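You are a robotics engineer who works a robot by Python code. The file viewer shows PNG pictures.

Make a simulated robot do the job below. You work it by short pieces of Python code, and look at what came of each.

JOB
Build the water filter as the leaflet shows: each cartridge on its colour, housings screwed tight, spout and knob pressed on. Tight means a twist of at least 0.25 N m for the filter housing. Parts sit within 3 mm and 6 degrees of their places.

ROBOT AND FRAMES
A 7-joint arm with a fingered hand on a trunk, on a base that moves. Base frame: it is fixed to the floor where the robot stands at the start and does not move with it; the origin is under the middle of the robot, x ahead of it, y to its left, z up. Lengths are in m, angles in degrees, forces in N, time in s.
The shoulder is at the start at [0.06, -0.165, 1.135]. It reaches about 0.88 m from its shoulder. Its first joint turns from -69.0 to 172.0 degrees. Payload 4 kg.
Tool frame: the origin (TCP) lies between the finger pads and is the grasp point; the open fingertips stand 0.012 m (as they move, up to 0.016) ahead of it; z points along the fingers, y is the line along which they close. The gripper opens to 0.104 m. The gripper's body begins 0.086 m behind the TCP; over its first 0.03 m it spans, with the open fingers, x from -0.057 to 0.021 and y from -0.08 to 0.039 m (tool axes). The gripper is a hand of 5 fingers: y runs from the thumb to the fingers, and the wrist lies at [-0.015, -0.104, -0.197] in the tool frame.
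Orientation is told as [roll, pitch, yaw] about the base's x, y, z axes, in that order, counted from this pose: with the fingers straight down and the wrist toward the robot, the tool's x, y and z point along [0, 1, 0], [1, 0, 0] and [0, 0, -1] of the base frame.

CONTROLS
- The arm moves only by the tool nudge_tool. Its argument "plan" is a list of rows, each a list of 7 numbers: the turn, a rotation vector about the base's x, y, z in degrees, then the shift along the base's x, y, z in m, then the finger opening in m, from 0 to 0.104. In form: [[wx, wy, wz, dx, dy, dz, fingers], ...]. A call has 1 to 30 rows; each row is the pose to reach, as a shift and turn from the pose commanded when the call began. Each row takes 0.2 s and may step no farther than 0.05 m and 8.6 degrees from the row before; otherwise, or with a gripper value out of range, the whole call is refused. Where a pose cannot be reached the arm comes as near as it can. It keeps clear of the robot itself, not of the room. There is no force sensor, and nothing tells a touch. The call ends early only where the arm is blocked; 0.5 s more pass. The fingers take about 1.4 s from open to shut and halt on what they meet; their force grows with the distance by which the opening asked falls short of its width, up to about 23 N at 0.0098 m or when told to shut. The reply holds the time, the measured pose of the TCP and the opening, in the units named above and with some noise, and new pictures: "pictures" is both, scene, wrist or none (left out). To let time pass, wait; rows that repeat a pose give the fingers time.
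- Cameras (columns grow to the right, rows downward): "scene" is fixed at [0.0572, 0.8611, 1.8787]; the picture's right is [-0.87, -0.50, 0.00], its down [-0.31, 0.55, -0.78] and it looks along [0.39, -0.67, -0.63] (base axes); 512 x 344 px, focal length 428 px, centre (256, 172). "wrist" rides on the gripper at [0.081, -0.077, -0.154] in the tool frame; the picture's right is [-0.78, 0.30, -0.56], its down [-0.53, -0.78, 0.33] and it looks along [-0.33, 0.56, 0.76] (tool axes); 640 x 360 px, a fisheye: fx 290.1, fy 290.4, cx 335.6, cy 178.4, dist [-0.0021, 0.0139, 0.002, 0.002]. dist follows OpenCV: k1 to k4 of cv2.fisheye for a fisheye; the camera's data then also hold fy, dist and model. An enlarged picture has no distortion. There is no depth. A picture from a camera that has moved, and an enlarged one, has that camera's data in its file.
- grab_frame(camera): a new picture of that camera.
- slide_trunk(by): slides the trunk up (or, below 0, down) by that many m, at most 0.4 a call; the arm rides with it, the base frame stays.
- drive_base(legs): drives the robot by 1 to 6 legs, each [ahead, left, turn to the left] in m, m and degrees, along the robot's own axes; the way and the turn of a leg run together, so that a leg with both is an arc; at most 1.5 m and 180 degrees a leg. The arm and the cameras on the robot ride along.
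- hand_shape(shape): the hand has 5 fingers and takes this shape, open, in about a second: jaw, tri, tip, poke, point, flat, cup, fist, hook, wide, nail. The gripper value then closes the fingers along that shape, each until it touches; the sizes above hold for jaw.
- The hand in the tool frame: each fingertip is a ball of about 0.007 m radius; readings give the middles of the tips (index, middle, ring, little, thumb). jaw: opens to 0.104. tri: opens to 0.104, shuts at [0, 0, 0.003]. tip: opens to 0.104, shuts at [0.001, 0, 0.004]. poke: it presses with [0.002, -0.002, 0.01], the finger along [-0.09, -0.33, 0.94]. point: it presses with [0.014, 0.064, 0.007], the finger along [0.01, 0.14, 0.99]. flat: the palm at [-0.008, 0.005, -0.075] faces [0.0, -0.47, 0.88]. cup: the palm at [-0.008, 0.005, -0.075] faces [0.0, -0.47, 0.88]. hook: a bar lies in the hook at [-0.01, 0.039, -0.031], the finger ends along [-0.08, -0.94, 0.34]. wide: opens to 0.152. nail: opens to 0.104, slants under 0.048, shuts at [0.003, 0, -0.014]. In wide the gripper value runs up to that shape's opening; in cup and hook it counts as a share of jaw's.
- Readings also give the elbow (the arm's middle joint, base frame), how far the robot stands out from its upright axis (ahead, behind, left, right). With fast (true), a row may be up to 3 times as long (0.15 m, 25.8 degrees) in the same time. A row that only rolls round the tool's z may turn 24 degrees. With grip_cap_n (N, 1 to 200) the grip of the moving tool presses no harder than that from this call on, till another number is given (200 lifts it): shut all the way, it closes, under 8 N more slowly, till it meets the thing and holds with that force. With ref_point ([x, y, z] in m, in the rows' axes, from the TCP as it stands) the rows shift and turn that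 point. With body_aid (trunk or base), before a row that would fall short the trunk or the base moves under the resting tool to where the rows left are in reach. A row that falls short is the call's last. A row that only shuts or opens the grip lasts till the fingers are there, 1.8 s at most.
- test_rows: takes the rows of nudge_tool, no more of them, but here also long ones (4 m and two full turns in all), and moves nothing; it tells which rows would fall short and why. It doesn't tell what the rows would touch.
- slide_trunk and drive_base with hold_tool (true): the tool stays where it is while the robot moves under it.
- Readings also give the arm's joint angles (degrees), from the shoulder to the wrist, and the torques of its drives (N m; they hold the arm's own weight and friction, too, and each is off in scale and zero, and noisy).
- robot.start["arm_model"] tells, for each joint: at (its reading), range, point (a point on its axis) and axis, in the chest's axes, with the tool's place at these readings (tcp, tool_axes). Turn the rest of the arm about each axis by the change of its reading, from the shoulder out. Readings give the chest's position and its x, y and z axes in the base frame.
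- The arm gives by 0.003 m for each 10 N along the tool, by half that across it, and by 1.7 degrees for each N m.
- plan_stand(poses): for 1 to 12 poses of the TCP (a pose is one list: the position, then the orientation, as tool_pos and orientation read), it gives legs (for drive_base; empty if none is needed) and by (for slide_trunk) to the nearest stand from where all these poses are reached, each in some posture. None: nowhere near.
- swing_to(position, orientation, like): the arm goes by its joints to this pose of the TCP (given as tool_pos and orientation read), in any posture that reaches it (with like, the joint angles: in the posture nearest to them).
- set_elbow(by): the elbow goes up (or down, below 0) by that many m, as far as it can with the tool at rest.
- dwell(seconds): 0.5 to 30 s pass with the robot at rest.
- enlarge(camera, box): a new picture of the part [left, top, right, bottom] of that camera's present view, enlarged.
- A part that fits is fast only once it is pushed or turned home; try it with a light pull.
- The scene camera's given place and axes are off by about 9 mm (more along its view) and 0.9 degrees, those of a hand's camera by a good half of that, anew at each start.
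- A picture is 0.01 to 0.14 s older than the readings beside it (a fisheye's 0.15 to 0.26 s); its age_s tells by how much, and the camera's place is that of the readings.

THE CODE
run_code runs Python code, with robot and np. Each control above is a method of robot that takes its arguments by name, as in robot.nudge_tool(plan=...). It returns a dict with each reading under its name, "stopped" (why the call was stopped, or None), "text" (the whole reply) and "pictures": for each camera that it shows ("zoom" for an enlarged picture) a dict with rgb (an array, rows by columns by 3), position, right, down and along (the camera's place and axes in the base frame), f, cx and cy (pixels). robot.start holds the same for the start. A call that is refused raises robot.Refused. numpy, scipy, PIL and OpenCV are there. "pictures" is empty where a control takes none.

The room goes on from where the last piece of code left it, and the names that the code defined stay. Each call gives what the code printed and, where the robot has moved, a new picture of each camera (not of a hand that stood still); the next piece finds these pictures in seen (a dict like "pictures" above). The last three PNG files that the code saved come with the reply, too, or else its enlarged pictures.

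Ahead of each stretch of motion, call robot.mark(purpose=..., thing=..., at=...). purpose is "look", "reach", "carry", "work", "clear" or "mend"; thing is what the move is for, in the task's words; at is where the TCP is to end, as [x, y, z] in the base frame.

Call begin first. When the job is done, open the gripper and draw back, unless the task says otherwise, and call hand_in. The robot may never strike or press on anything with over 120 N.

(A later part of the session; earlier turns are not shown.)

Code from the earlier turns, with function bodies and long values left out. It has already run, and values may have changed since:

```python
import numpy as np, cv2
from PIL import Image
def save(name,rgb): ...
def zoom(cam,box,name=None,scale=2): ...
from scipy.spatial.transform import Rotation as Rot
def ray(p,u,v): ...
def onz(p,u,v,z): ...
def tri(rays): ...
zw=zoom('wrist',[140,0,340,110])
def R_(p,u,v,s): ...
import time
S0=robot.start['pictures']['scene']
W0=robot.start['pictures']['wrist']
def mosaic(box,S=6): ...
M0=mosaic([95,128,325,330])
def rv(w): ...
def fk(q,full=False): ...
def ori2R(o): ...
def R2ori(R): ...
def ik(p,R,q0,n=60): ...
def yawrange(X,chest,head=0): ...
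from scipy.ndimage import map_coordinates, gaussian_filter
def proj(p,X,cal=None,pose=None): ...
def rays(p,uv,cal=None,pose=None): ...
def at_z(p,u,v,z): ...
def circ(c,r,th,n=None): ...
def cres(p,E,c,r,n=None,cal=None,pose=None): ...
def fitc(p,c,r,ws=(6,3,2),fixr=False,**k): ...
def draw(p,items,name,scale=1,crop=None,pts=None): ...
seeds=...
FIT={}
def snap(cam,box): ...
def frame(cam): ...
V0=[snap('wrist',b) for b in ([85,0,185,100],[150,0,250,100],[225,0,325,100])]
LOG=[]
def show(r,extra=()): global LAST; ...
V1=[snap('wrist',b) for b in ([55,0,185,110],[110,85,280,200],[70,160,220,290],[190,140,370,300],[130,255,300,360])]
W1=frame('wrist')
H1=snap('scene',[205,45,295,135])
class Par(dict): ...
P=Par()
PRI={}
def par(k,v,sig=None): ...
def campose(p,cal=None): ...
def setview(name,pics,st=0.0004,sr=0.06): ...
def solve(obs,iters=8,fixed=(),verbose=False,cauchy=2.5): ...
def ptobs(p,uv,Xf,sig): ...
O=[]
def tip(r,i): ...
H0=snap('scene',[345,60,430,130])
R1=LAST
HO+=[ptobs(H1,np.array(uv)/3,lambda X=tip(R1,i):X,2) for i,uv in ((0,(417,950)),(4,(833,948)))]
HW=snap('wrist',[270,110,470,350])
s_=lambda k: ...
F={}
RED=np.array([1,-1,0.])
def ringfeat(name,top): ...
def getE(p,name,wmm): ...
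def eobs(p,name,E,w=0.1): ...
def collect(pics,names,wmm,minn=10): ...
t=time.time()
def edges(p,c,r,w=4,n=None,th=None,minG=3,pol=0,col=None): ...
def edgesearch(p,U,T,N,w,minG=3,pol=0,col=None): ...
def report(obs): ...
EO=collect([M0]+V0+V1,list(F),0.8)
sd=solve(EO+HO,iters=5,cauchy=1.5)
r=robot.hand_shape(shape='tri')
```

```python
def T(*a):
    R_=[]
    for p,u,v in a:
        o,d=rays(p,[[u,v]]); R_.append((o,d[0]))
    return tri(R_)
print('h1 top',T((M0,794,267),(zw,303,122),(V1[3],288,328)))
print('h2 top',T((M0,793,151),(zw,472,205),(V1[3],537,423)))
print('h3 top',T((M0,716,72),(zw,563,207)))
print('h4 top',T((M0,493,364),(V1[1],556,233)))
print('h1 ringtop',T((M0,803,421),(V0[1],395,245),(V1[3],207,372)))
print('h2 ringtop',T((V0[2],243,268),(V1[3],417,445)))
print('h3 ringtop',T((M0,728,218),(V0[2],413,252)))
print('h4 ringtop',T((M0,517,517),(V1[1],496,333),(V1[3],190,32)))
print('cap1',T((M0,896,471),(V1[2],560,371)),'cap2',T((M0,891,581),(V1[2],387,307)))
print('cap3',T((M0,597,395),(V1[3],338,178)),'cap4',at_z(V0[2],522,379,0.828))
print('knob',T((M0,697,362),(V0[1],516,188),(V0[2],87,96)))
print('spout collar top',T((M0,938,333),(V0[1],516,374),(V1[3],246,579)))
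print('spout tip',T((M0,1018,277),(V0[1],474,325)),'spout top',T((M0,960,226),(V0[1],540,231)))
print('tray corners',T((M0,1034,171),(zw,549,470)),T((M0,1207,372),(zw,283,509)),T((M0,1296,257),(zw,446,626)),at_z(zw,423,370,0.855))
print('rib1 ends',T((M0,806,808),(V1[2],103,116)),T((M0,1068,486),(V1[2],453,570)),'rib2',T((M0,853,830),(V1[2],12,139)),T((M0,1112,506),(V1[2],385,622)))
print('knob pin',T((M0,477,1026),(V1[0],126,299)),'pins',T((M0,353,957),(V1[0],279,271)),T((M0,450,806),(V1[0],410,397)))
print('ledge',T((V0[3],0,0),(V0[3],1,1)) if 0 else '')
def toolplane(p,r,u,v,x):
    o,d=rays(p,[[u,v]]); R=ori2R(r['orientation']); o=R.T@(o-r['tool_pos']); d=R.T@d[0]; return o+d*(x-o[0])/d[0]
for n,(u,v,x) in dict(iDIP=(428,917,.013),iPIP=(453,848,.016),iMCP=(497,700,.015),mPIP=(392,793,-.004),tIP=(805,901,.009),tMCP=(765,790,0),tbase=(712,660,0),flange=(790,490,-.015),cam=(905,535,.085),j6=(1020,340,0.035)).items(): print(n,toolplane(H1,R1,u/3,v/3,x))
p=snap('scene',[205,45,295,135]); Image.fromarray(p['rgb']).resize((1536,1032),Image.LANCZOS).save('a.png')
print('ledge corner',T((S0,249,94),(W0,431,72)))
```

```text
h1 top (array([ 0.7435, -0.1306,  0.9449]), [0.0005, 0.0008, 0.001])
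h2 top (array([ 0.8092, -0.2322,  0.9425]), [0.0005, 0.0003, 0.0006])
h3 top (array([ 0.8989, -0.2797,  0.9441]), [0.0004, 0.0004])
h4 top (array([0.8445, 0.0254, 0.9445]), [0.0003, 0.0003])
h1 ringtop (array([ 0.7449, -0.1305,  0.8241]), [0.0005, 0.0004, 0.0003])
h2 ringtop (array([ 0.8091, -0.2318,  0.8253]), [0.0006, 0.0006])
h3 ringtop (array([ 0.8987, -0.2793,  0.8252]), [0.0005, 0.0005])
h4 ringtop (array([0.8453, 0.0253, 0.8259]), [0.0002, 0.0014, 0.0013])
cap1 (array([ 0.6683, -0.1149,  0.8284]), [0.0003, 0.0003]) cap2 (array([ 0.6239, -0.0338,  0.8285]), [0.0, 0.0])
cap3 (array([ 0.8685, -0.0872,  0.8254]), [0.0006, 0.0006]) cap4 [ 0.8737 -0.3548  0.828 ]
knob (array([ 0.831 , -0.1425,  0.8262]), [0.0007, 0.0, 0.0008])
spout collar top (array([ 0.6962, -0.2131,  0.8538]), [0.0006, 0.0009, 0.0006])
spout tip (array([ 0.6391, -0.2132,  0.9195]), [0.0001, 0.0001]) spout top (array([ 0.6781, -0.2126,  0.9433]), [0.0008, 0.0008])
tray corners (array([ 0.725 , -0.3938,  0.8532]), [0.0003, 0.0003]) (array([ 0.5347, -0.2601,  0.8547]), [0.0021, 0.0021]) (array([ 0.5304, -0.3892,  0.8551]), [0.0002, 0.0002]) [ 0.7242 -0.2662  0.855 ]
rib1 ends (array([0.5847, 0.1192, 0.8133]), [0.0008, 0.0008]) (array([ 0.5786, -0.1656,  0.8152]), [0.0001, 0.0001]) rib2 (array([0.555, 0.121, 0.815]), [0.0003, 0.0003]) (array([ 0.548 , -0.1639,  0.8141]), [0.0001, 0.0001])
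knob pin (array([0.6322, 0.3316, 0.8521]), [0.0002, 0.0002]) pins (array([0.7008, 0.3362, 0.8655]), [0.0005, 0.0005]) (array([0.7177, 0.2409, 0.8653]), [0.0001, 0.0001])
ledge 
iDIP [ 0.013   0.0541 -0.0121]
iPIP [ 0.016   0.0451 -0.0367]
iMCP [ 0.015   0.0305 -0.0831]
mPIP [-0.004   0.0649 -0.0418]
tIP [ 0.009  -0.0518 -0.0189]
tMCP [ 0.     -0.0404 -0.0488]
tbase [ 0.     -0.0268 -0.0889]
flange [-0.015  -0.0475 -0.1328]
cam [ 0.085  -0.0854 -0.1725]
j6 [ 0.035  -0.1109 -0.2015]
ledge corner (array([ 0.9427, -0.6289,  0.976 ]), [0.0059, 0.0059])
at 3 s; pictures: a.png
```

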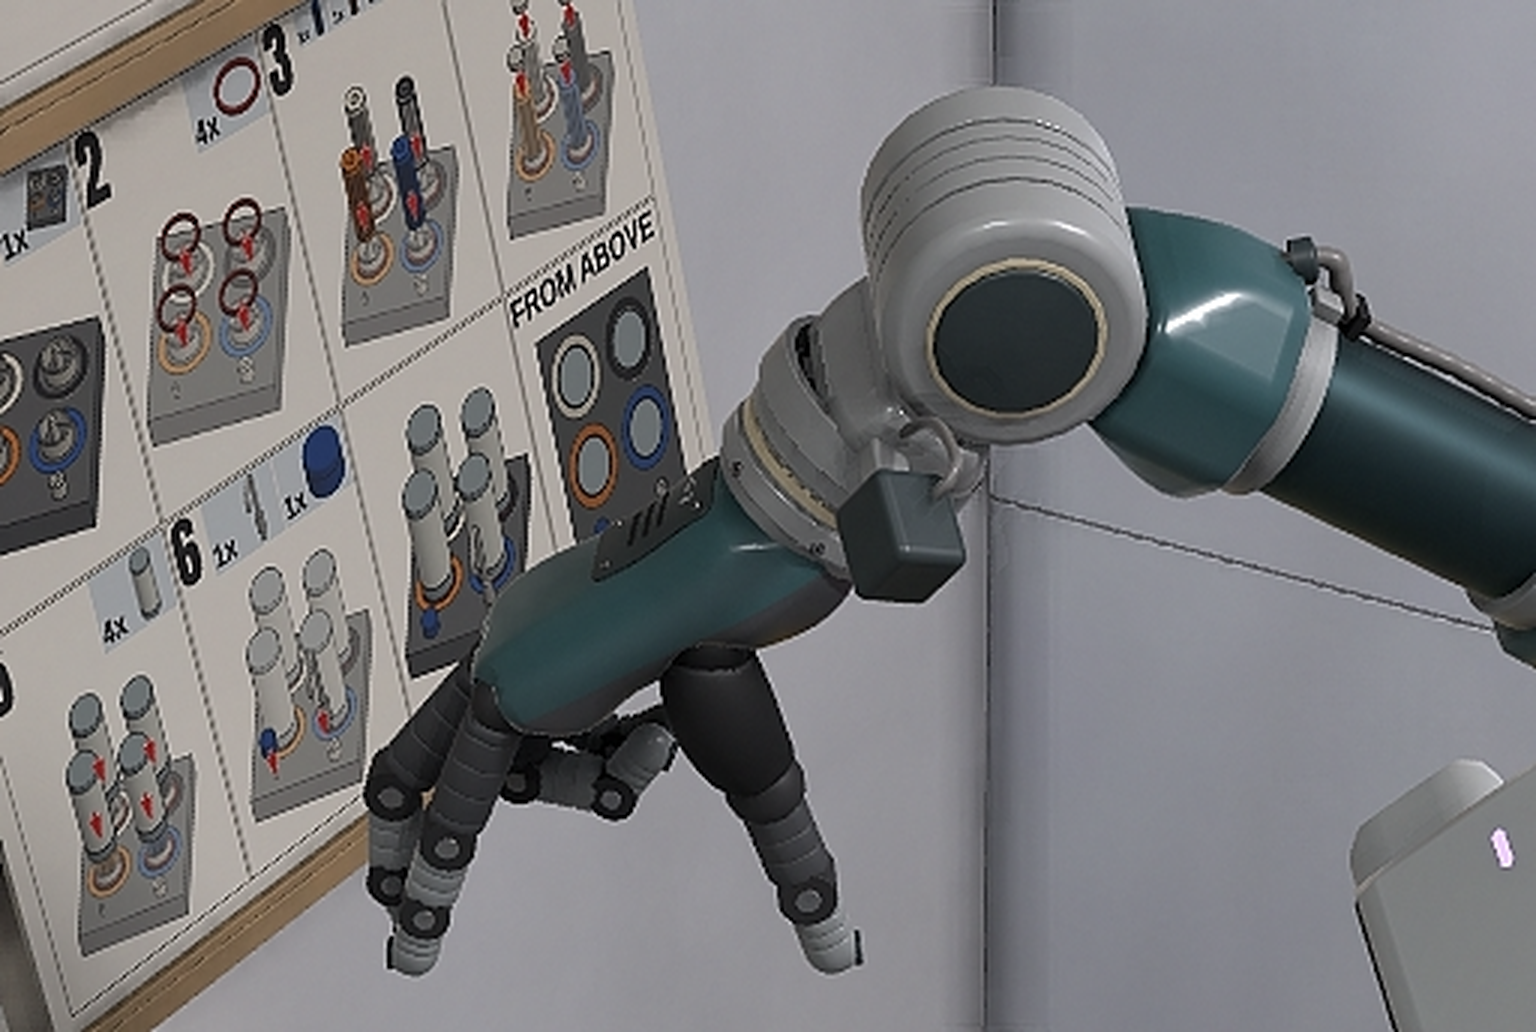

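```python
def lineplane(p,a,b):
    o,d=rays(p,[a,b]); n=np.cross(d[0],d[1]); n/=np.linalg.norm(n); return n,n@o
# ledge front lower/upper edge
L1=snap('wrist',[255,0,375,130]); L1['view']='v1'; save('a.png',L1['rgb'])
ZM=s_('zm')
OBJ={'h1':[0.7445,-0.1305,0.031,0.945],'h2':[0.8092,-0.232,0.031,0.945],'h3':[0.8988,-0.2795,0.031,0.945],'h4':[0.845,0.0253,0.031,0.945],
'cap1':[0.6683,-0.1149,0.016,0.829],'cap2':[0.6239,-0.0338,0.016,0.829],'cap3':[0.867,-0.086,0.016,0.829],'cap4':[0.8737,-0.3548,0.016,0.829],'knob':[0.831,-0.1425,0.014,0.829],
'spout':[0.6962,-0.2131,0.012,0.95],'spout2':[0.675,-0.213,0.008,0.95],'spout3':[0.655,-0.213,0.008,0.948],'spout4':[0.639,-0.213,0.008,0.94]}
for k in 'kbwo':
    OBJ['car'+k]=[*P['C'+k],0.018,0.922]; OBJ['col'+k]=[*P['S'+k],0.024,0.866]
OBJ['sock']=[*P['sock'],0.011,0.856]; OBJ['pin']=[0.6322,0.3316,0.004,0.854]
LEDGE=[0.945,0.96]
def seg(a,b,ra,rb,n=5): return [(*(np.array(a)+(np.array(b)-np.array(a))*t),ra+(rb-ra)*t) for t in np.linspace(0,1,n)]
def handspheres(w):
    y=w/2+0.007; S=[]
    S+=seg((.0087,y,.0035),(.011,y*.7+.012,-.037),.0078,.009)+seg((.011,y*.7+.012,-.037),(.01,.03,-.085),.009,.012)
    S+=seg((-.009,y,.0035),(-.01,y*.7+.024,-.042),.0078,.009)+seg((-.01,y*.7+.024,-.042),(-.01,.032,-.088),.009,.012)
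    S+=seg((0,-y,.0025),(0,-y*.5-.012,-.049),.0085,.011)+seg((0,-y*.5-.012,-.049),(0,-.027,-.089),.011,.017)
    for x,z in((-.028,-.032),(-.043,-.042)):
        S+=seg((x,-.008,z-.017),(x,.005,z),.007,.008,2)+seg((x,.005,z),(x,.028,z-.008),.008,.009,3)+seg((x,.028,z-.008),(x-.003,.028,-.085),.009,.011,3)
    for x in(.006,-.018,-.04): S+=seg((x,.024,-.088),(x*.7-.005,-.04,-.125),.017,.024,4)
    S+=seg((-.015,-.05,-.135),(-.015,-.104,-.197),.038,.045,4)+seg((-.04,-.104,-.197),(.015,-.104,-.197),.045,.045,3)+[(.087,-.085,-.166,.025),(.05,-.075,-.165,.015)]
    return np.array(S)
def clearance(p,R,w,skip=(),held=None):
    S=handspheres(w)
    if held is not None: S=np.vstack([S,held])
    X=S[:,:3]@R.T+p; out={}
    for k,(x,y,r,zt) in OBJ.items():
        if k in skip: continue
        dr=np.hypot(X[:,0]-x,X[:,1]-y)-r; dz=X[:,2]-zt
        d=np.where((dr>0)&(dz>0),np.hypot(dr,dz),np.maximum(dr,dz))-S[:,3]; out[k]=(d.min(),d.argmin())
    dx=np.maximum(0.53-X[:,0],X[:,0]-0.727); dy=np.maximum(-0.395-X[:,1],X[:,1]+0.258); dz=X[:,2]-0.855
    D=np.c_[dx,dy,dz]; d=np.where(D.max(1)>0,np.linalg.norm(np.maximum(D,0),axis=1),D.max(1))-S[:,3]; out['tray']=(d.min(),d.argmin())
    D=np.c_[LEDGE[0]-X[:,0],LEDGE[1]-X[:,2],X[:,1]-0.30]; d=np.where(D.max(1)>0,np.linalg.norm(np.maximum(D,0),axis=1),D.max(1))-S[:,3]; out['ledge']=(d.min(),d.argmin())
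    return out
def worst(poses,skip=(),held=None,n=4):
    best={}
    for i,(p,R,w) in enumerate(poses):
        for k,(d,j) in clearance(p,R,w,skip,held).items():
            if k not in best or d<best[k][0]: best[k]=(round(float(d),4),i,int(j))
    return sorted(best.items(),key=lambda kv:kv[1][0])[:n]
def Ryaw(y,n=None):
    R=ori2R([0,0,y])
    return R if n is None else rv([-n[1],n[0],0])@R
def rvec(R): return Rot.from_matrix(R).as_rotvec()
CMD={'p':np.array(LAST['tool_pos']),'R':ori2R(LAST['orientation']),'w':0.104}
def plan(wps,v=0.04,wv=7.0,blend=0.05,vend=0.005,acc=0.012,start=None):
    "wps: (p,R) list; returns smooth row poses"
    p0,R0=start or (CMD['p'],CMD['R'])
    K=[np.r_[p0,0,0,0]]; Rp=R0; a=np.zeros(3)
    for p,R in wps:
        a=a+rvec(R@Rp.T) if len(K)>1 and np.linalg.norm(a+rvec(R@Rp.T))>3.0 else rvec(R@R0.T); Rp=R; K.append(np.r_[p,a])
    K=np.array(K); sc=v/np.radians(wv)
    L=lambda d:np.maximum(np.linalg.norm(d[...,:3],axis=-1),sc*np.linalg.norm(d[...,3:],axis=-1))
    D=[K[0]]
    for i in range(1,len(K)-1):
        la,lb=np.linalg.norm((K[i]-K[i-1])[:3])+1e-9,np.linalg.norm((K[i+1]-K[i])[:3])+1e-9
        b=blend[i-1] if hasattr(blend,'__len__') else blend
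        A=K[i]+(K[i-1]-K[i])*min(.5,b/la); B=K[i]+(K[i+1]-K[i])*min(.5,b/lb)
        D+=[(1-t)**2*A+2*t*(1-t)*K[i]+t*t*B for t in np.linspace(0,1,12)]
    D.append(K[-1]); D=np.array(D); s=np.r_[0,np.cumsum(L(np.diff(D,axis=0))+1e-9)]; tot=s[-1]
    for n in range(1,200):
        i=np.arange(n); st=np.minimum(np.minimum(v,acc*(i+1)),vend+acc*0.6*(n-1-i))
        if st.sum()>=tot: break
    ss=np.cumsum(st*tot/st.sum())
    X=np.array([np.interp(ss,s,D[:,j]) for j in range(6)]).T
    return [(x[:3],rv(x[3:])@R0) for x in X]
def torows(poses):
    rows=[]; 
    for p,R,w in poses:
        a=np.degrees(rvec(R@CMD['R'].T))
        if rows and np.linalg.norm(a-rows[-1][:3])>180: a=a-360*a/np.linalg.norm(a)
        rows.append([*map(float,a),*map(float,p-CMD['p']),float(w)])
    return rows
def withw(ps,w): return [(p,R,w) for p,R in ps]
def test(poses): print(len(poses),'rows:',robot.test_rows(plan=torows(poses[:30]))['text'])
def run(poses,quiet=False,**k):
    for i in range(0,len(poses),30):
        ch=poses[i:i+30]; r=robot.nudge_tool(plan=torows(ch),**k)
        CMD.update(p=np.array(ch[-1][0]),R=ch[-1][1],w=ch[-1][2])
        ep=np.array(r['tool_pos'])-CMD['p']; er=np.degrees(rvec(ori2R(r['orientation'])@CMD['R'].T))
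        if not quiet: show(r); print('  err mm',np.round(ep*1000,1),'deg',np.round(er,2),'elbow',r['elbow'])
        else:
            global LAST; LAST=r; LOG.append({k:v for k,v in r.items() if k!='pictures'})
        if r['stopped'] or 'short' in r['text']: print(r['text']); raise RuntimeError('stopped')
    return r
nB=P['ringnB'].copy(); RB=Ryaw(85,nB); cB=P['ringB'].copy(); up=-RB[:,2]
pg=cB+up*(0.001+0.003)
ps=withw(plan([(pg+up*0.16+[0.01,-0.02,0],Ryaw(78,nB*.9)),(pg+up*0.06,RB)],blend=0.08),0.074)
print(worst(ps)); print(worst([(pg+up*h,RB,0.074) for h in (0,0.02,0.04)])); test(ps)
```

```text
[('carb', (0.0162, 13, 42)), ('cap2', (0.0436, 13, 20)), ('caro', (0.0535, 13, 44)), ('h1', (0.0923, 13, 62))]
[('cap2', (0.011, 0, 20)), ('carb', (0.0131, 1, 45)), ('h1', (0.0476, 0, 62)), ('caro', (0.0507, 2, 45))]
14 rows: every row is in reach
fingertips at the last pose, as now bent (base frame): [[0.61, 0.096, 0.88], [0.628, 0.096, 0.876], [0.647, 0.028, 0.927], [0.66, 0.025, 0.931], [0.609, -0.021, 0.881]]
at 3 s; pictures: scene, wrist, a.png
```

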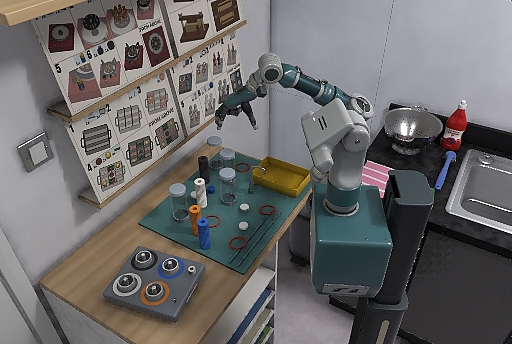

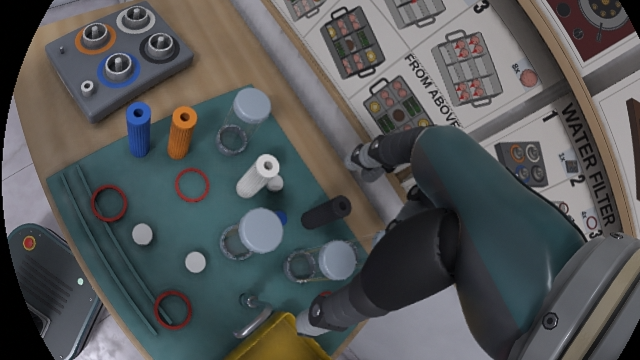

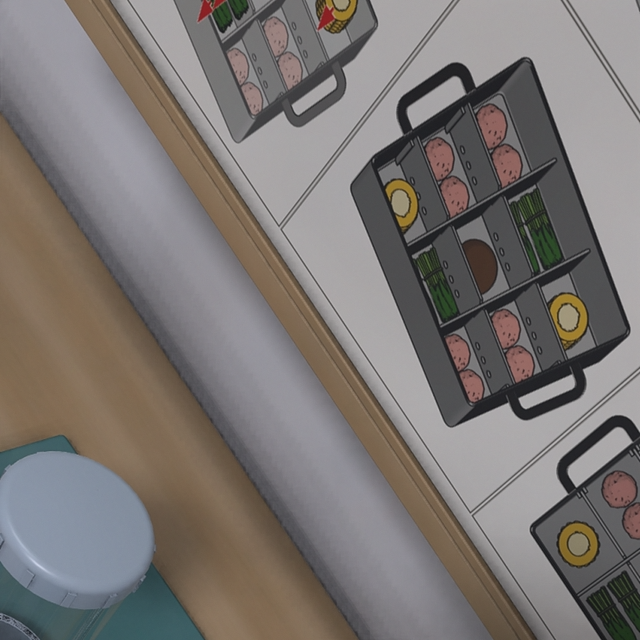

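```python
print(T((L1,283,227),(M0,222,297)),T((L1,472,512),(M0,382,178)))
n1,d1=lineplane(L1,(62,0),(497,640)); n2,d2=lineplane(M0,(35,488),(662,0))
for y in (0.1,-0.28): print('ledge lower front',np.linalg.solve([n1,n2,[0,1,0]],[d1,d2,y]))
robot.mark(purpose='reach',thing='O-ring',at=list(map(float,pg)))
r=run(ps); print(r['fingertips'])
```

```text
(array([0.9808, 0.0867, 0.9845]), [0.0009, 0.0009]) (array([ 0.9791, -0.0477,  0.9815]), [0.0016, 0.0016])
ledge lower front [0.9699 0.1    0.9666]
ledge lower front [ 0.928  -0.28    0.9971]
t 7.1 pos [0.6145, 0.0371, 0.8822] ori [9.6, 0.7, 85.0] w 0.0761 stopped None
  q [63.8, 92.9, -76.3, 128.7, 110.3, -51.3, -32.2] tq [3.99, 7.83, 6.38, 1.13, 0.74, 0.46, -0.1]
  err mm [-0.8  0.3  0.9] deg [-0.13 -0.14 -0.05] elbow [0.4818, -0.3349, 1.1371]
[[0.0099, 0.0442, 0.0036], [-0.0093, 0.0442, 0.0039], [-0.0245, -0.007, -0.0567], [-0.0355, -0.0082, -0.0626], [0.0009, -0.0452, 0.0024]]
at 7 s; pictures: scene, wrist
```

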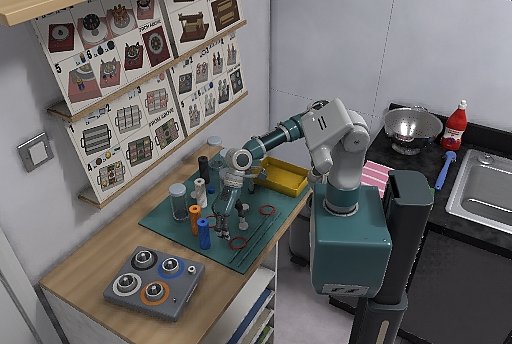

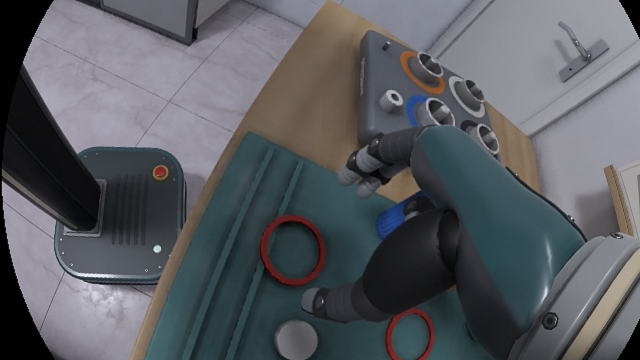

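```python
LEDGE=[0.96,0.96]
def toolpose(r=None):
    r=r or LAST; return np.array(r['tool_pos']),ori2R(r['orientation'])
def look(cam,X,rad,full=None):
    full=full or frame(cam); o,R=campose(full); X=np.array(X)
    d=X-o; d/=np.linalg.norm(d); a=np.cross(d,[0,0,1.]); a/=np.linalg.norm(a); b=np.cross(d,a)
    U=proj(full,X+rad*np.array([a,-a,b,-b])); c=U.mean(0)+.5; h=abs(U+.5-c).max()
    H,W=full['rgb'].shape[:2]
    if cam=='scene': hx=max(h*512/344,42.7); hy=hx*344/512
    else: hx=hy=max(h,40)
    box=[max(0,c[0]-hx),max(0,c[1]-hy),min(W,c[0]+hx),min(H,c[1]+hy)]
    if box[2]-box[0]<20 or box[3]-box[1]<20: return None
    p=snap(cam,box); p['tool']=(*toolpose(),LAST['width']); return p
NV=[1]
def view(targets,cam='wrist'):
    full=frame(cam); ps=[p for p in (look(cam,X,r,full) for X,r in targets) if p is not None]
    if cam=='wrist':
        NV[0]+=1; setview(f'v{NV[0]}',ps)
    return ps
def unoccluded(p,E,c,grow=0.002):
    if 'tool' not in p or len(E)==0: return E
    tp,tR,w=p['tool']; S=handspheres(w)
    if p['cam']=='wrist': S=S[:-9]
    X=S[:,:3]@tR.T+tp; o,d=rays(p,E); Y=X-o; t=d@Y.T; dist2=(Y**2).sum(1)[None]-t**2
    hit=(dist2<(S[:,3]+grow)**2)&(t>0)&(t<np.linalg.norm(c-o)+0.003)
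    return E[~hit.any(1)]
def collect(pics,names,wmm,minn=10):
    out=[]
    for p in pics:
        for nm in names:
            E=unoccluded(p,getE(p,nm,wmm),F[nm][0]()[0])
            if len(E)>=minn: out.append(eobs(p,nm,E))
    return out
def S3(k,h=0): return np.r_[P['S'+k],s_('zb')+h]
def sheet(pics,names,name,extra=(),scale=1):
    ims=[draw(p,[F[n][0]() for n in names]+list(extra),None,scale if p['cam']=='wrist' else scale*640/344) for p in pics]
    h=min(i.shape[0] for i in ims); save(name,np.hstack([i[:h] for i in ims]))
V2=view([(P['ringB'],0.045),((S3('o')+S3('b')+S3('w')+np.r_[P['sock'],0.85])/4,0.11),(np.r_[P['ringC'],0.812],0.045)])
sheet(V2,list(F),'a.png')
def addview(pics,names,ws=(2.5,1.2,0.6),keys=('wrist','scene','zm','zb')):
    global EO
    for w in ws:
        N=collect(pics,names,w); sd=solve(EO+HO+N,iters=3,cauchy=1.5)
    EO=EO+N; report(EO)
    for k in list(keys)+[pics[0].get('view')]:
        if k in sd: print(k,P[k],sd[k])
    return sd
sd=addview(V2,[n for n in F if n[:2] in('rB','rC') or n in('coloo','colio','colow','coliw','socko','socki','proo','colob','colib')],keys=('wrist','scene','zm','zb','ringB','ringnB','Sb','So','Sw','Sk','tr','Rro','Rri','Rco'))
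sheet(V2,list(F),'b.png')
```

```text
{'s': (38, 0.115), 'v0': (40, 0.12), 'v1': (66, 0.1), 'v2': (17, 0.083)}
wrist [-0.0011 -0.0004  0.0048 -0.0045 -0.0062 -0.0018] [0.0007 0.0009 0.0009 0.0014 0.0013 0.0017]
scene [-0.0016 -0.0084  0.0177  0.0151  0.0018  0.013 ] [0.0026 0.0011 0.0024 0.0006 0.0018 0.0014]
zm [0.8097] [0.0014]
zb [0.8395] [0.0014]
ringB [0.6047 0.0356 0.8181] [0.0008 0.0008 0.0014]
ringnB [ 0.1711 -0.0038] [0.0039 0.0039]
Sb [0.7179 0.2397] [0.0012 0.001 ]
So [0.7013 0.3345] [0.0013 0.0012]
Sw [0.793  0.3505] [0.0014 0.0013]
Sk [0.8097 0.2557] [0.0013 0.0012]
tr [0.0033] [0.0001]
Rro [0.0294] [0.0001]
Rri [0.0246] [0.0001]
Rco [0.0238] [0.0001]
v2 [ 0.      0.     -0.0003 -0.0005 -0.0002 -0.0001] [0.0004 0.0004 0.0004 0.0008 0.0009 0.0008]
at 7 s; pictures: a.png, b.png
```

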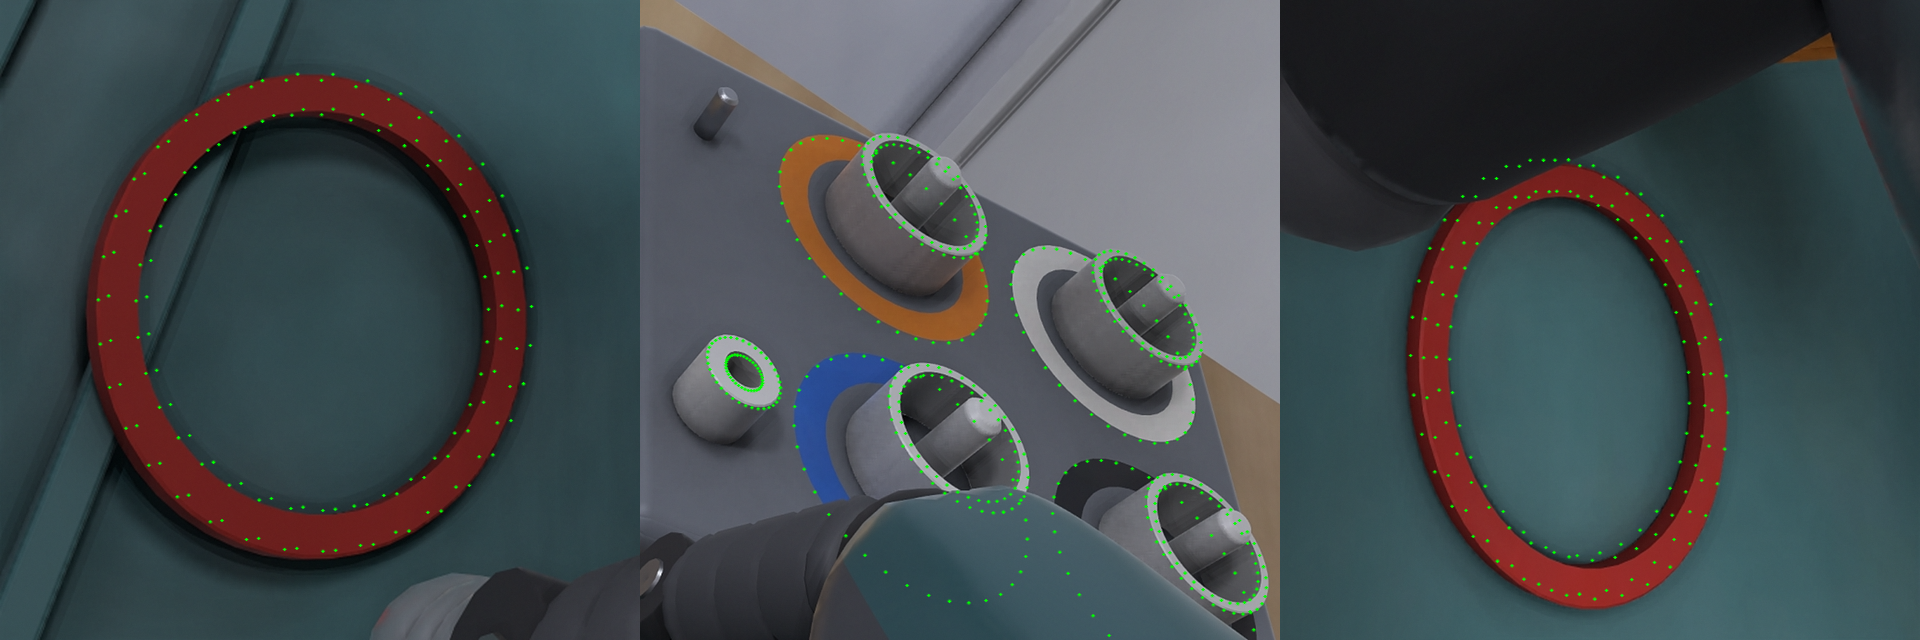

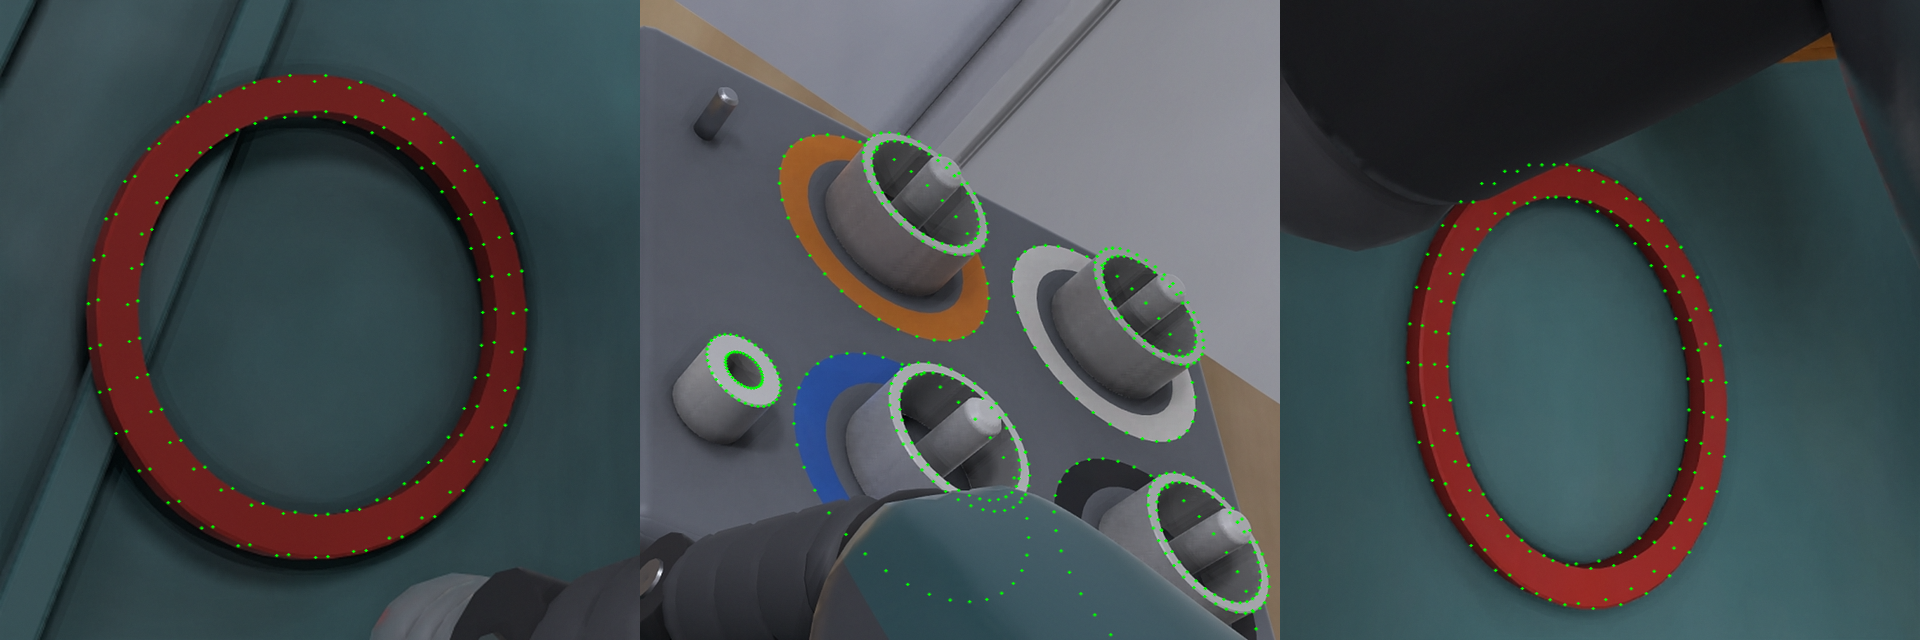

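```python
def sph_outline(p,X,r,th):
    o,R=campose(p); d=X-o; D=np.linalg.norm(d); d=d/D; a=np.cross(d,R[:,1]); a/=np.linalg.norm(a); b=np.cross(d,a)
    rr=r*D/np.sqrt(D*D-r*r)
    return proj(p,X+rr*(np.cos(th)[:,None]*a+np.sin(th)[:,None]*b))
R2=LAST; th=np.linspace(0,2*np.pi,40)
TP=view([(tip(R2,0),0.02),(tip(R2,4),0.02)]); TS=look('scene',toolpose()[0],0.06)
ims=[draw(p,[],None,pts=np.vstack([sph_outline(p,tip(R2,i),0.007 if i<4 else 0.008,th) for i in (0,1,4)])) for p in TP]
save('a.png',np.hstack(ims)); draw(TS,[],'b.png',3,pts=np.vstack([sph_outline(TS,tip(R2,i),0.007 if i<4 else 0.008,th) for i in (0,1,4)]));
```

```text
at 7 s; pictures: a.png, b.png
```

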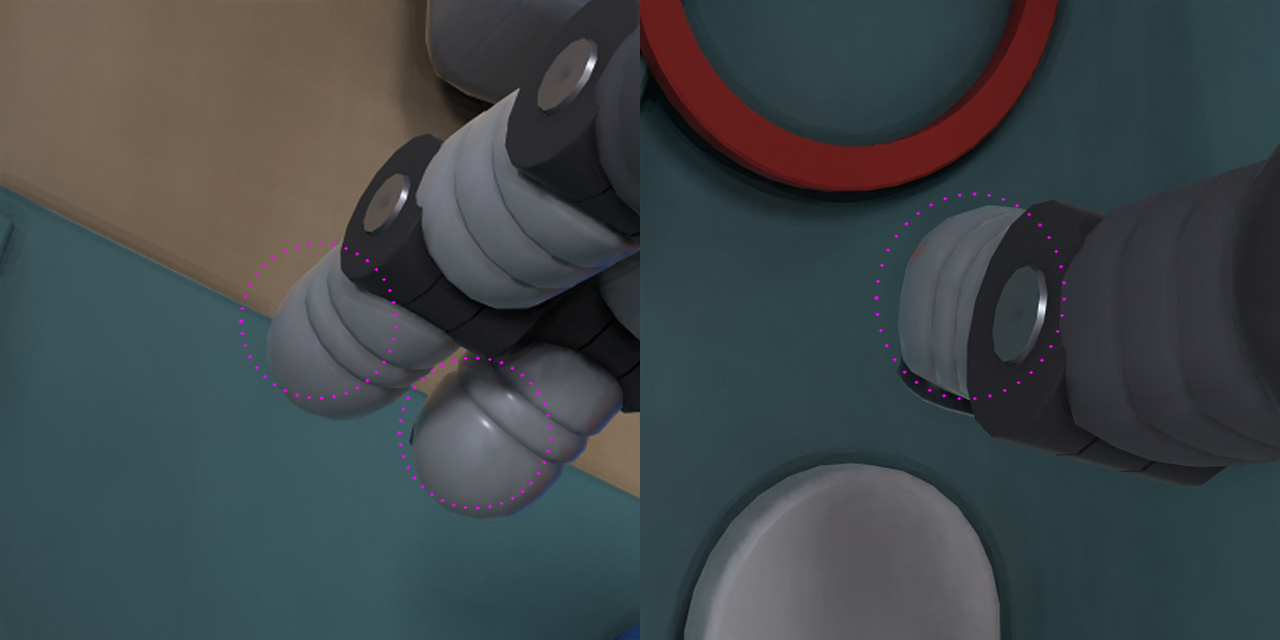

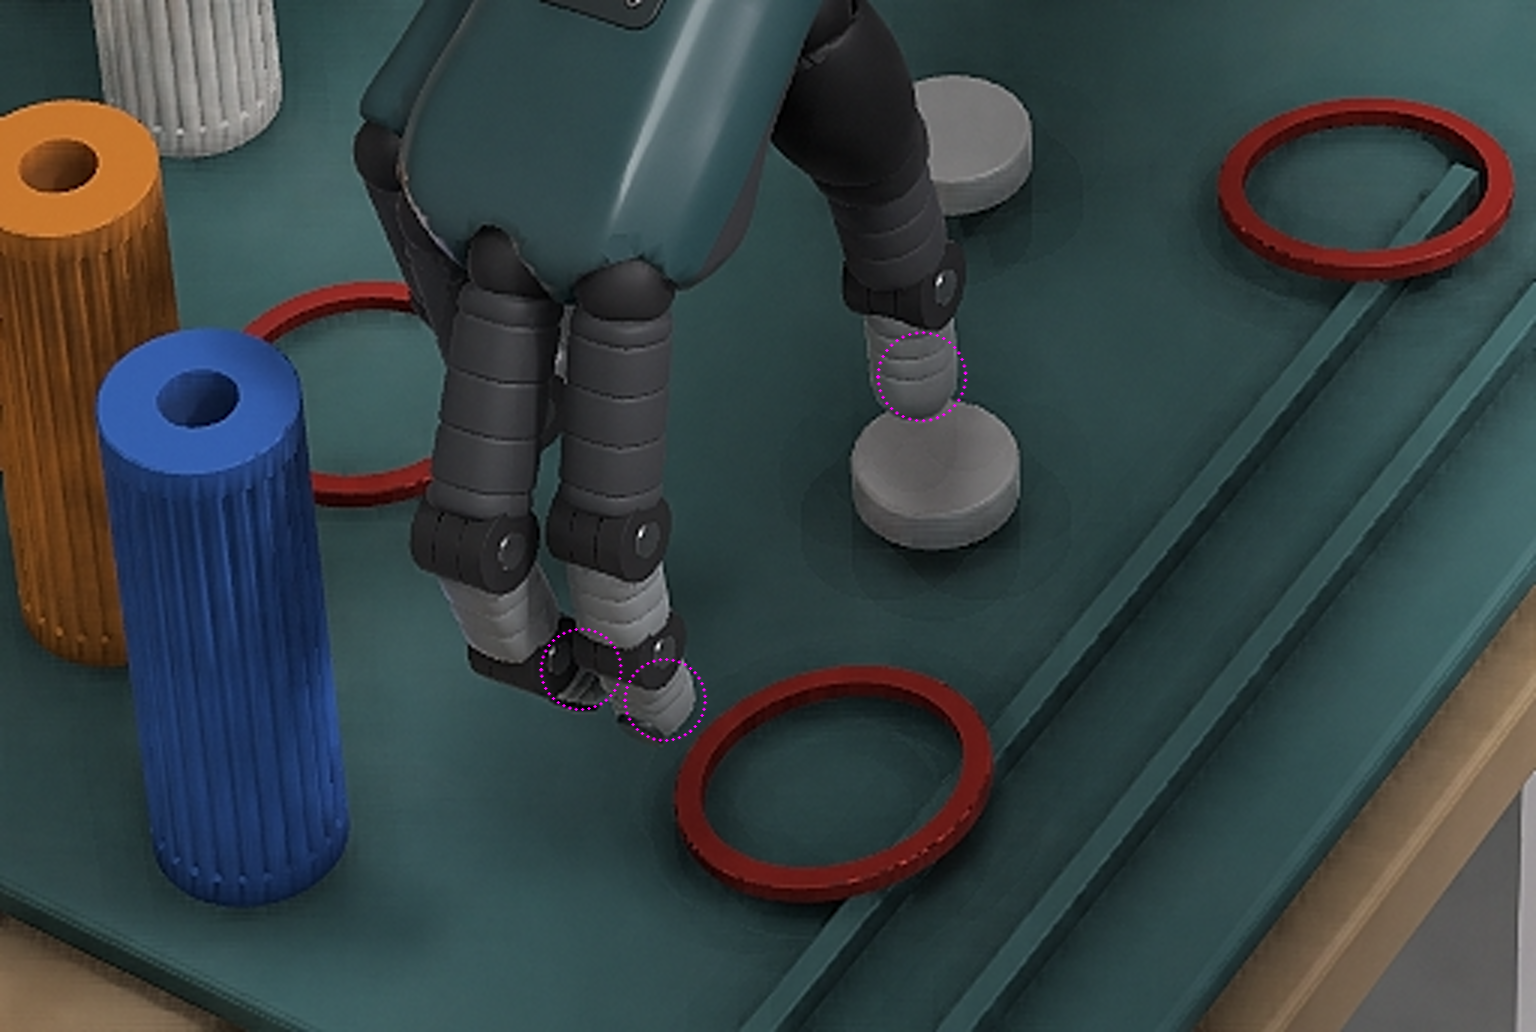

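```python
def lowest(p,R,w=0.059):
    B=np.array([[.008,w/2+.006,.0036,.007],[-.0098,w/2+.006,.0039,.007],[0,-w/2-.008,.0024,.0082]])
    return (B[:,:3]@R.T+p)[:,2]-B[:,3]
cB=P['ringB'].copy(); pg=cB-RB@np.array([-0.001,0.001,0.003])
lo=lowest(pg,RB); pg=pg+up*(s_('zm')+0.0003-lo.min()); print(lowest(pg,RB),pg,'ring top in tool',RB.T@(cB-pg))
err=np.array([-0.0005,0.0002,0.0006])
ps=withw(plan([(pg-err,RB)],v=0.02,acc=0.008,vend=0.002),0.074); print(len(ps))
r=run(ps); print(r['fingertips'])
r=run([(CMD['p'],CMD['R'],0.0)],grip_cap_n=6); print(r['fingertips'])
G=view([(toolpose()[0],0.055)]); GS=look('scene',toolpose()[0],0.06)
sheet(G+[GS],['rBof','rBin'],'a.png')
```

```text
[0.8133 0.81   0.8127] [0.6044 0.0347 0.8228] ring top in tool [-0.001   0.001   0.0046]
6
t 8.6 pos [0.6043, 0.0357, 0.8246] ori [9.6, 0.5, 84.9] w 0.0755 stopped None
  q [57.2, 91.0, -81.5, 127.4, 105.2, -42.2, -35.4] tq [3.49, 9.3, 5.18, 2.71, 0.32, 0.29, -0.08]
  err mm [-0.6  1.2  2.4] deg [ 0.07 -0.15 -0.15] elbow [0.4932, -0.3284, 1.1264]
[[0.0099, 0.0442, 0.0036], [-0.0097, 0.043, 0.0038], [-0.0245, -0.007, -0.0567], [-0.0355, -0.0082, -0.0626], [0.0009, -0.0452, 0.0024]]
t 10.3 pos [0.6029, 0.0361, 0.8245] ori [9.6, 0.4, 84.9] w 0.0598 stopped None
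  q [57.2, 91.1, -81.6, 127.5, 105.4, -42.0, -35.6] tq [3.48, 9.93, 5.01, 1.26, 0.04, -0.01, -0.12]
  err mm [-2.   1.6  2.3] deg [ 0.17 -0.16 -0.15] elbow [0.4932, -0.3284, 1.1264]
[[0.0089, 0.0313, 0.0038], [-0.0088, 0.0361, 0.0046], [-0.0245, -0.007, -0.0567], [-0.0355, -0.0082, -0.0626], [0.0009, -0.0396, 0.0029]]
at 10 s; pictures: scene, wrist, a.png
```

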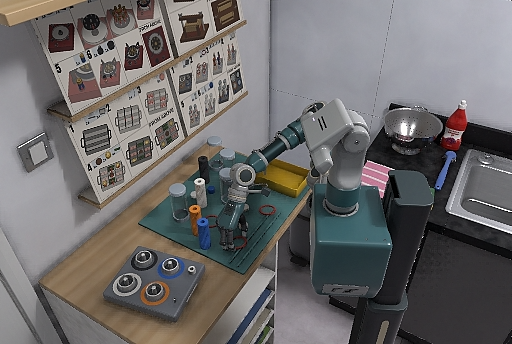

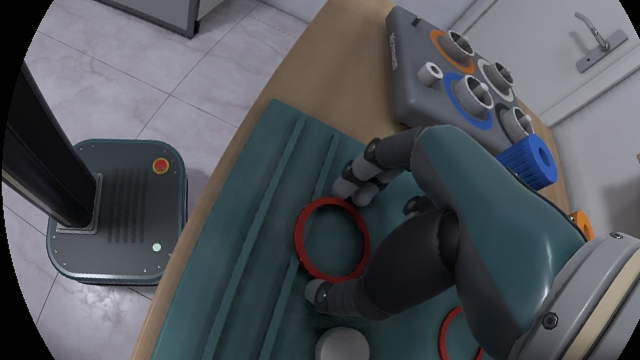

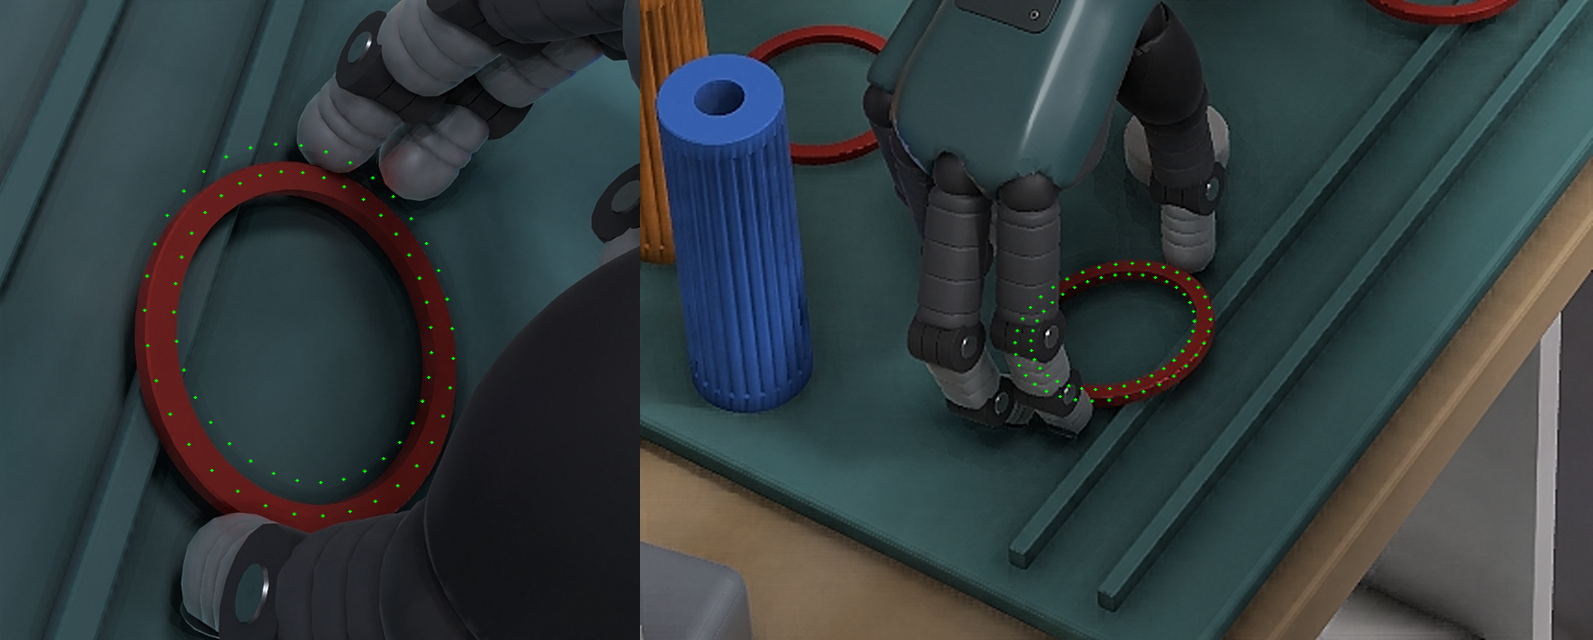

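```python
robot.mark(purpose='carry',thing='O-ring',at=[float(P['So'][0]),float(P['So'][1]),0.85])
ps=withw(plan([(CMD['p']+up*0.035,RB)],v=0.012,acc=0.004,vend=0.006),0.0); print(len(ps))
r=run(ps); print(r['fingertips'])
G=view([(toolpose()[0],0.055)]); GS=look('scene',toolpose()[0],0.06)
sheet(G+[GS],[],'a.png')
```

```text
5
t 11.8 pos [0.6107, 0.0356, 0.8576] ori [9.7, 0.7, 84.9] w 0.0363 stopped None
  q [59.9, 92.5, -77.7, 128.4, 108.3, -47.3, -34.0] tq [4.25, 8.39, 6.25, 1.36, 0.7, 0.44, -0.08]
  err mm [-0.1  1.3  0.9] deg [-0.12 -0.04 -0.15] elbow [0.4838, -0.3332, 1.1355]
[[0.0091, 0.0245, 0.0035], [-0.0084, 0.0234, 0.0033], [-0.0245, -0.0077, -0.056], [-0.0354, -0.0082, -0.0632], [-0.0002, -0.0289, 0.0029]]
at 12 s; pictures: scene, wrist, a.png
```

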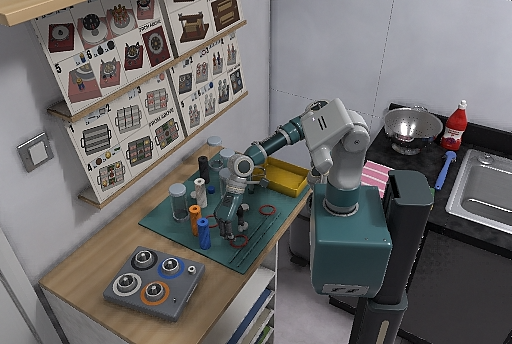

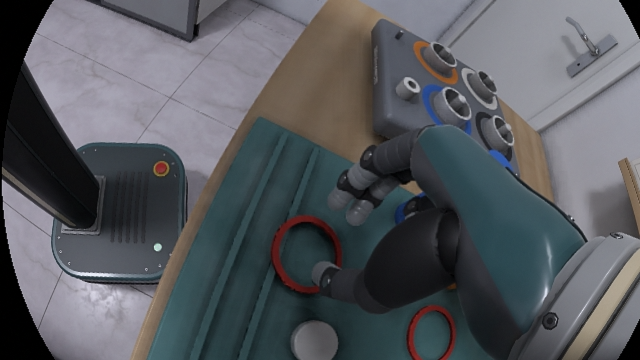

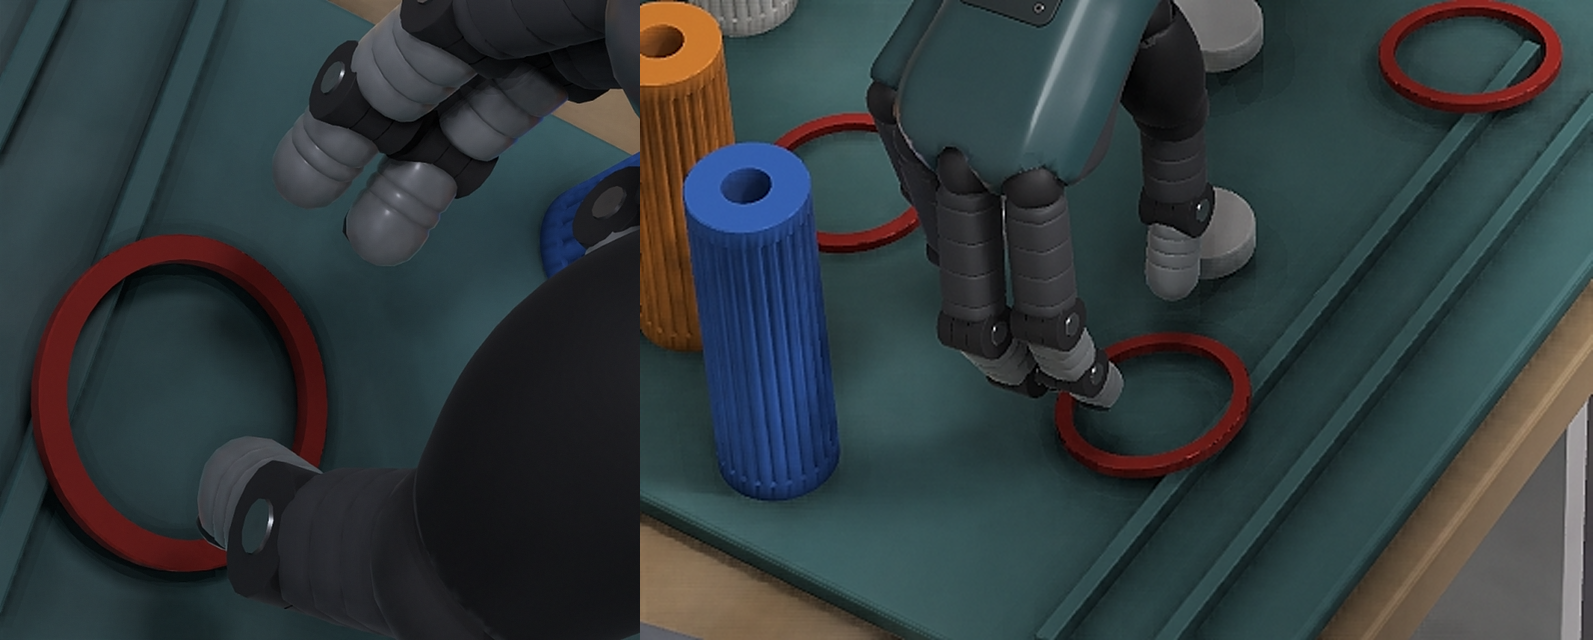

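```python
robot.mark(purpose='mend',thing='O-ring',at=[0.604,0.035,0.84])
r=robot.hand_shape(shape='nail'); show(r,['fingertips']); CMD['w']=0.104
ps=withw(plan([(np.array([0.604,0.034,0.845]),Ryaw(85))],v=0.02,wv=4,acc=0.008),0.068)
ps+=[ps[-1]]*1
print(worst(ps)); r=run(ps); print(r['fingertips'])
R3=LAST
TP=view([(tip(R3,0),0.022),(tip(R3,4),0.022),(P['ringB'],0.045)]); TS=look('scene',toolpose()[0],0.06)
ims=[draw(p,[],None,pts=np.vstack([sph_outline(p,tip(R3,i),0.007 if i<4 else 0.008,th) for i in (0,4)])) for p in TP]
save('a.png',np.hstack(ims)); draw(TS,[],'b.png',3);
```

```text
t 13.0 pos [0.6106, 0.0356, 0.8574] ori [9.8, 0.7, 84.9] w 0.0966 stopped None
  q [59.9, 92.5, -77.7, 128.4, 108.3, -47.3, -34.0] tq [4.41, 8.45, 6.37, 1.69, 0.59, 0.42, -0.07]
   fingertips [[0.0006, 0.057, 0.0028], [-0.0093, -0.0042, -0.0459], [-0.0256, -0.0067, -0.0548], [-0.0363, -0.0083, -0.0618], [-0.0003, -0.0574, 0.0025]]
[('cap2', (0.0154, 4, 20)), ('carb', (0.0176, 0, 45)), ('caro', (0.0536, 0, 45)), ('h1', (0.0737, 0, 62))]
t 14.6 pos [0.6043, 0.0348, 0.847] ori [0.2, -0.1, 85.0] w 0.0688 stopped None
  q [57.4, 96.0, -79.6, 135.3, 94.1, -38.1, -29.1] tq [3.77, 9.24, 6.03, 2.04, 0.49, 0.52, -0.08]
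  err mm [0.3 0.8 2. ] deg [0.12 0.19 0.  ] elbow [0.4699, -0.3389, 1.1452]
[[-0.0002, 0.0406, 0.0014], [-0.0094, -0.0034, -0.0465], [-0.0245, -0.0074, -0.0561], [-0.0369, -0.0082, -0.0621], [0.0018, -0.0408, -0.0002]]
at 15 s; pictures: scene, wrist, a.png, b.png
```

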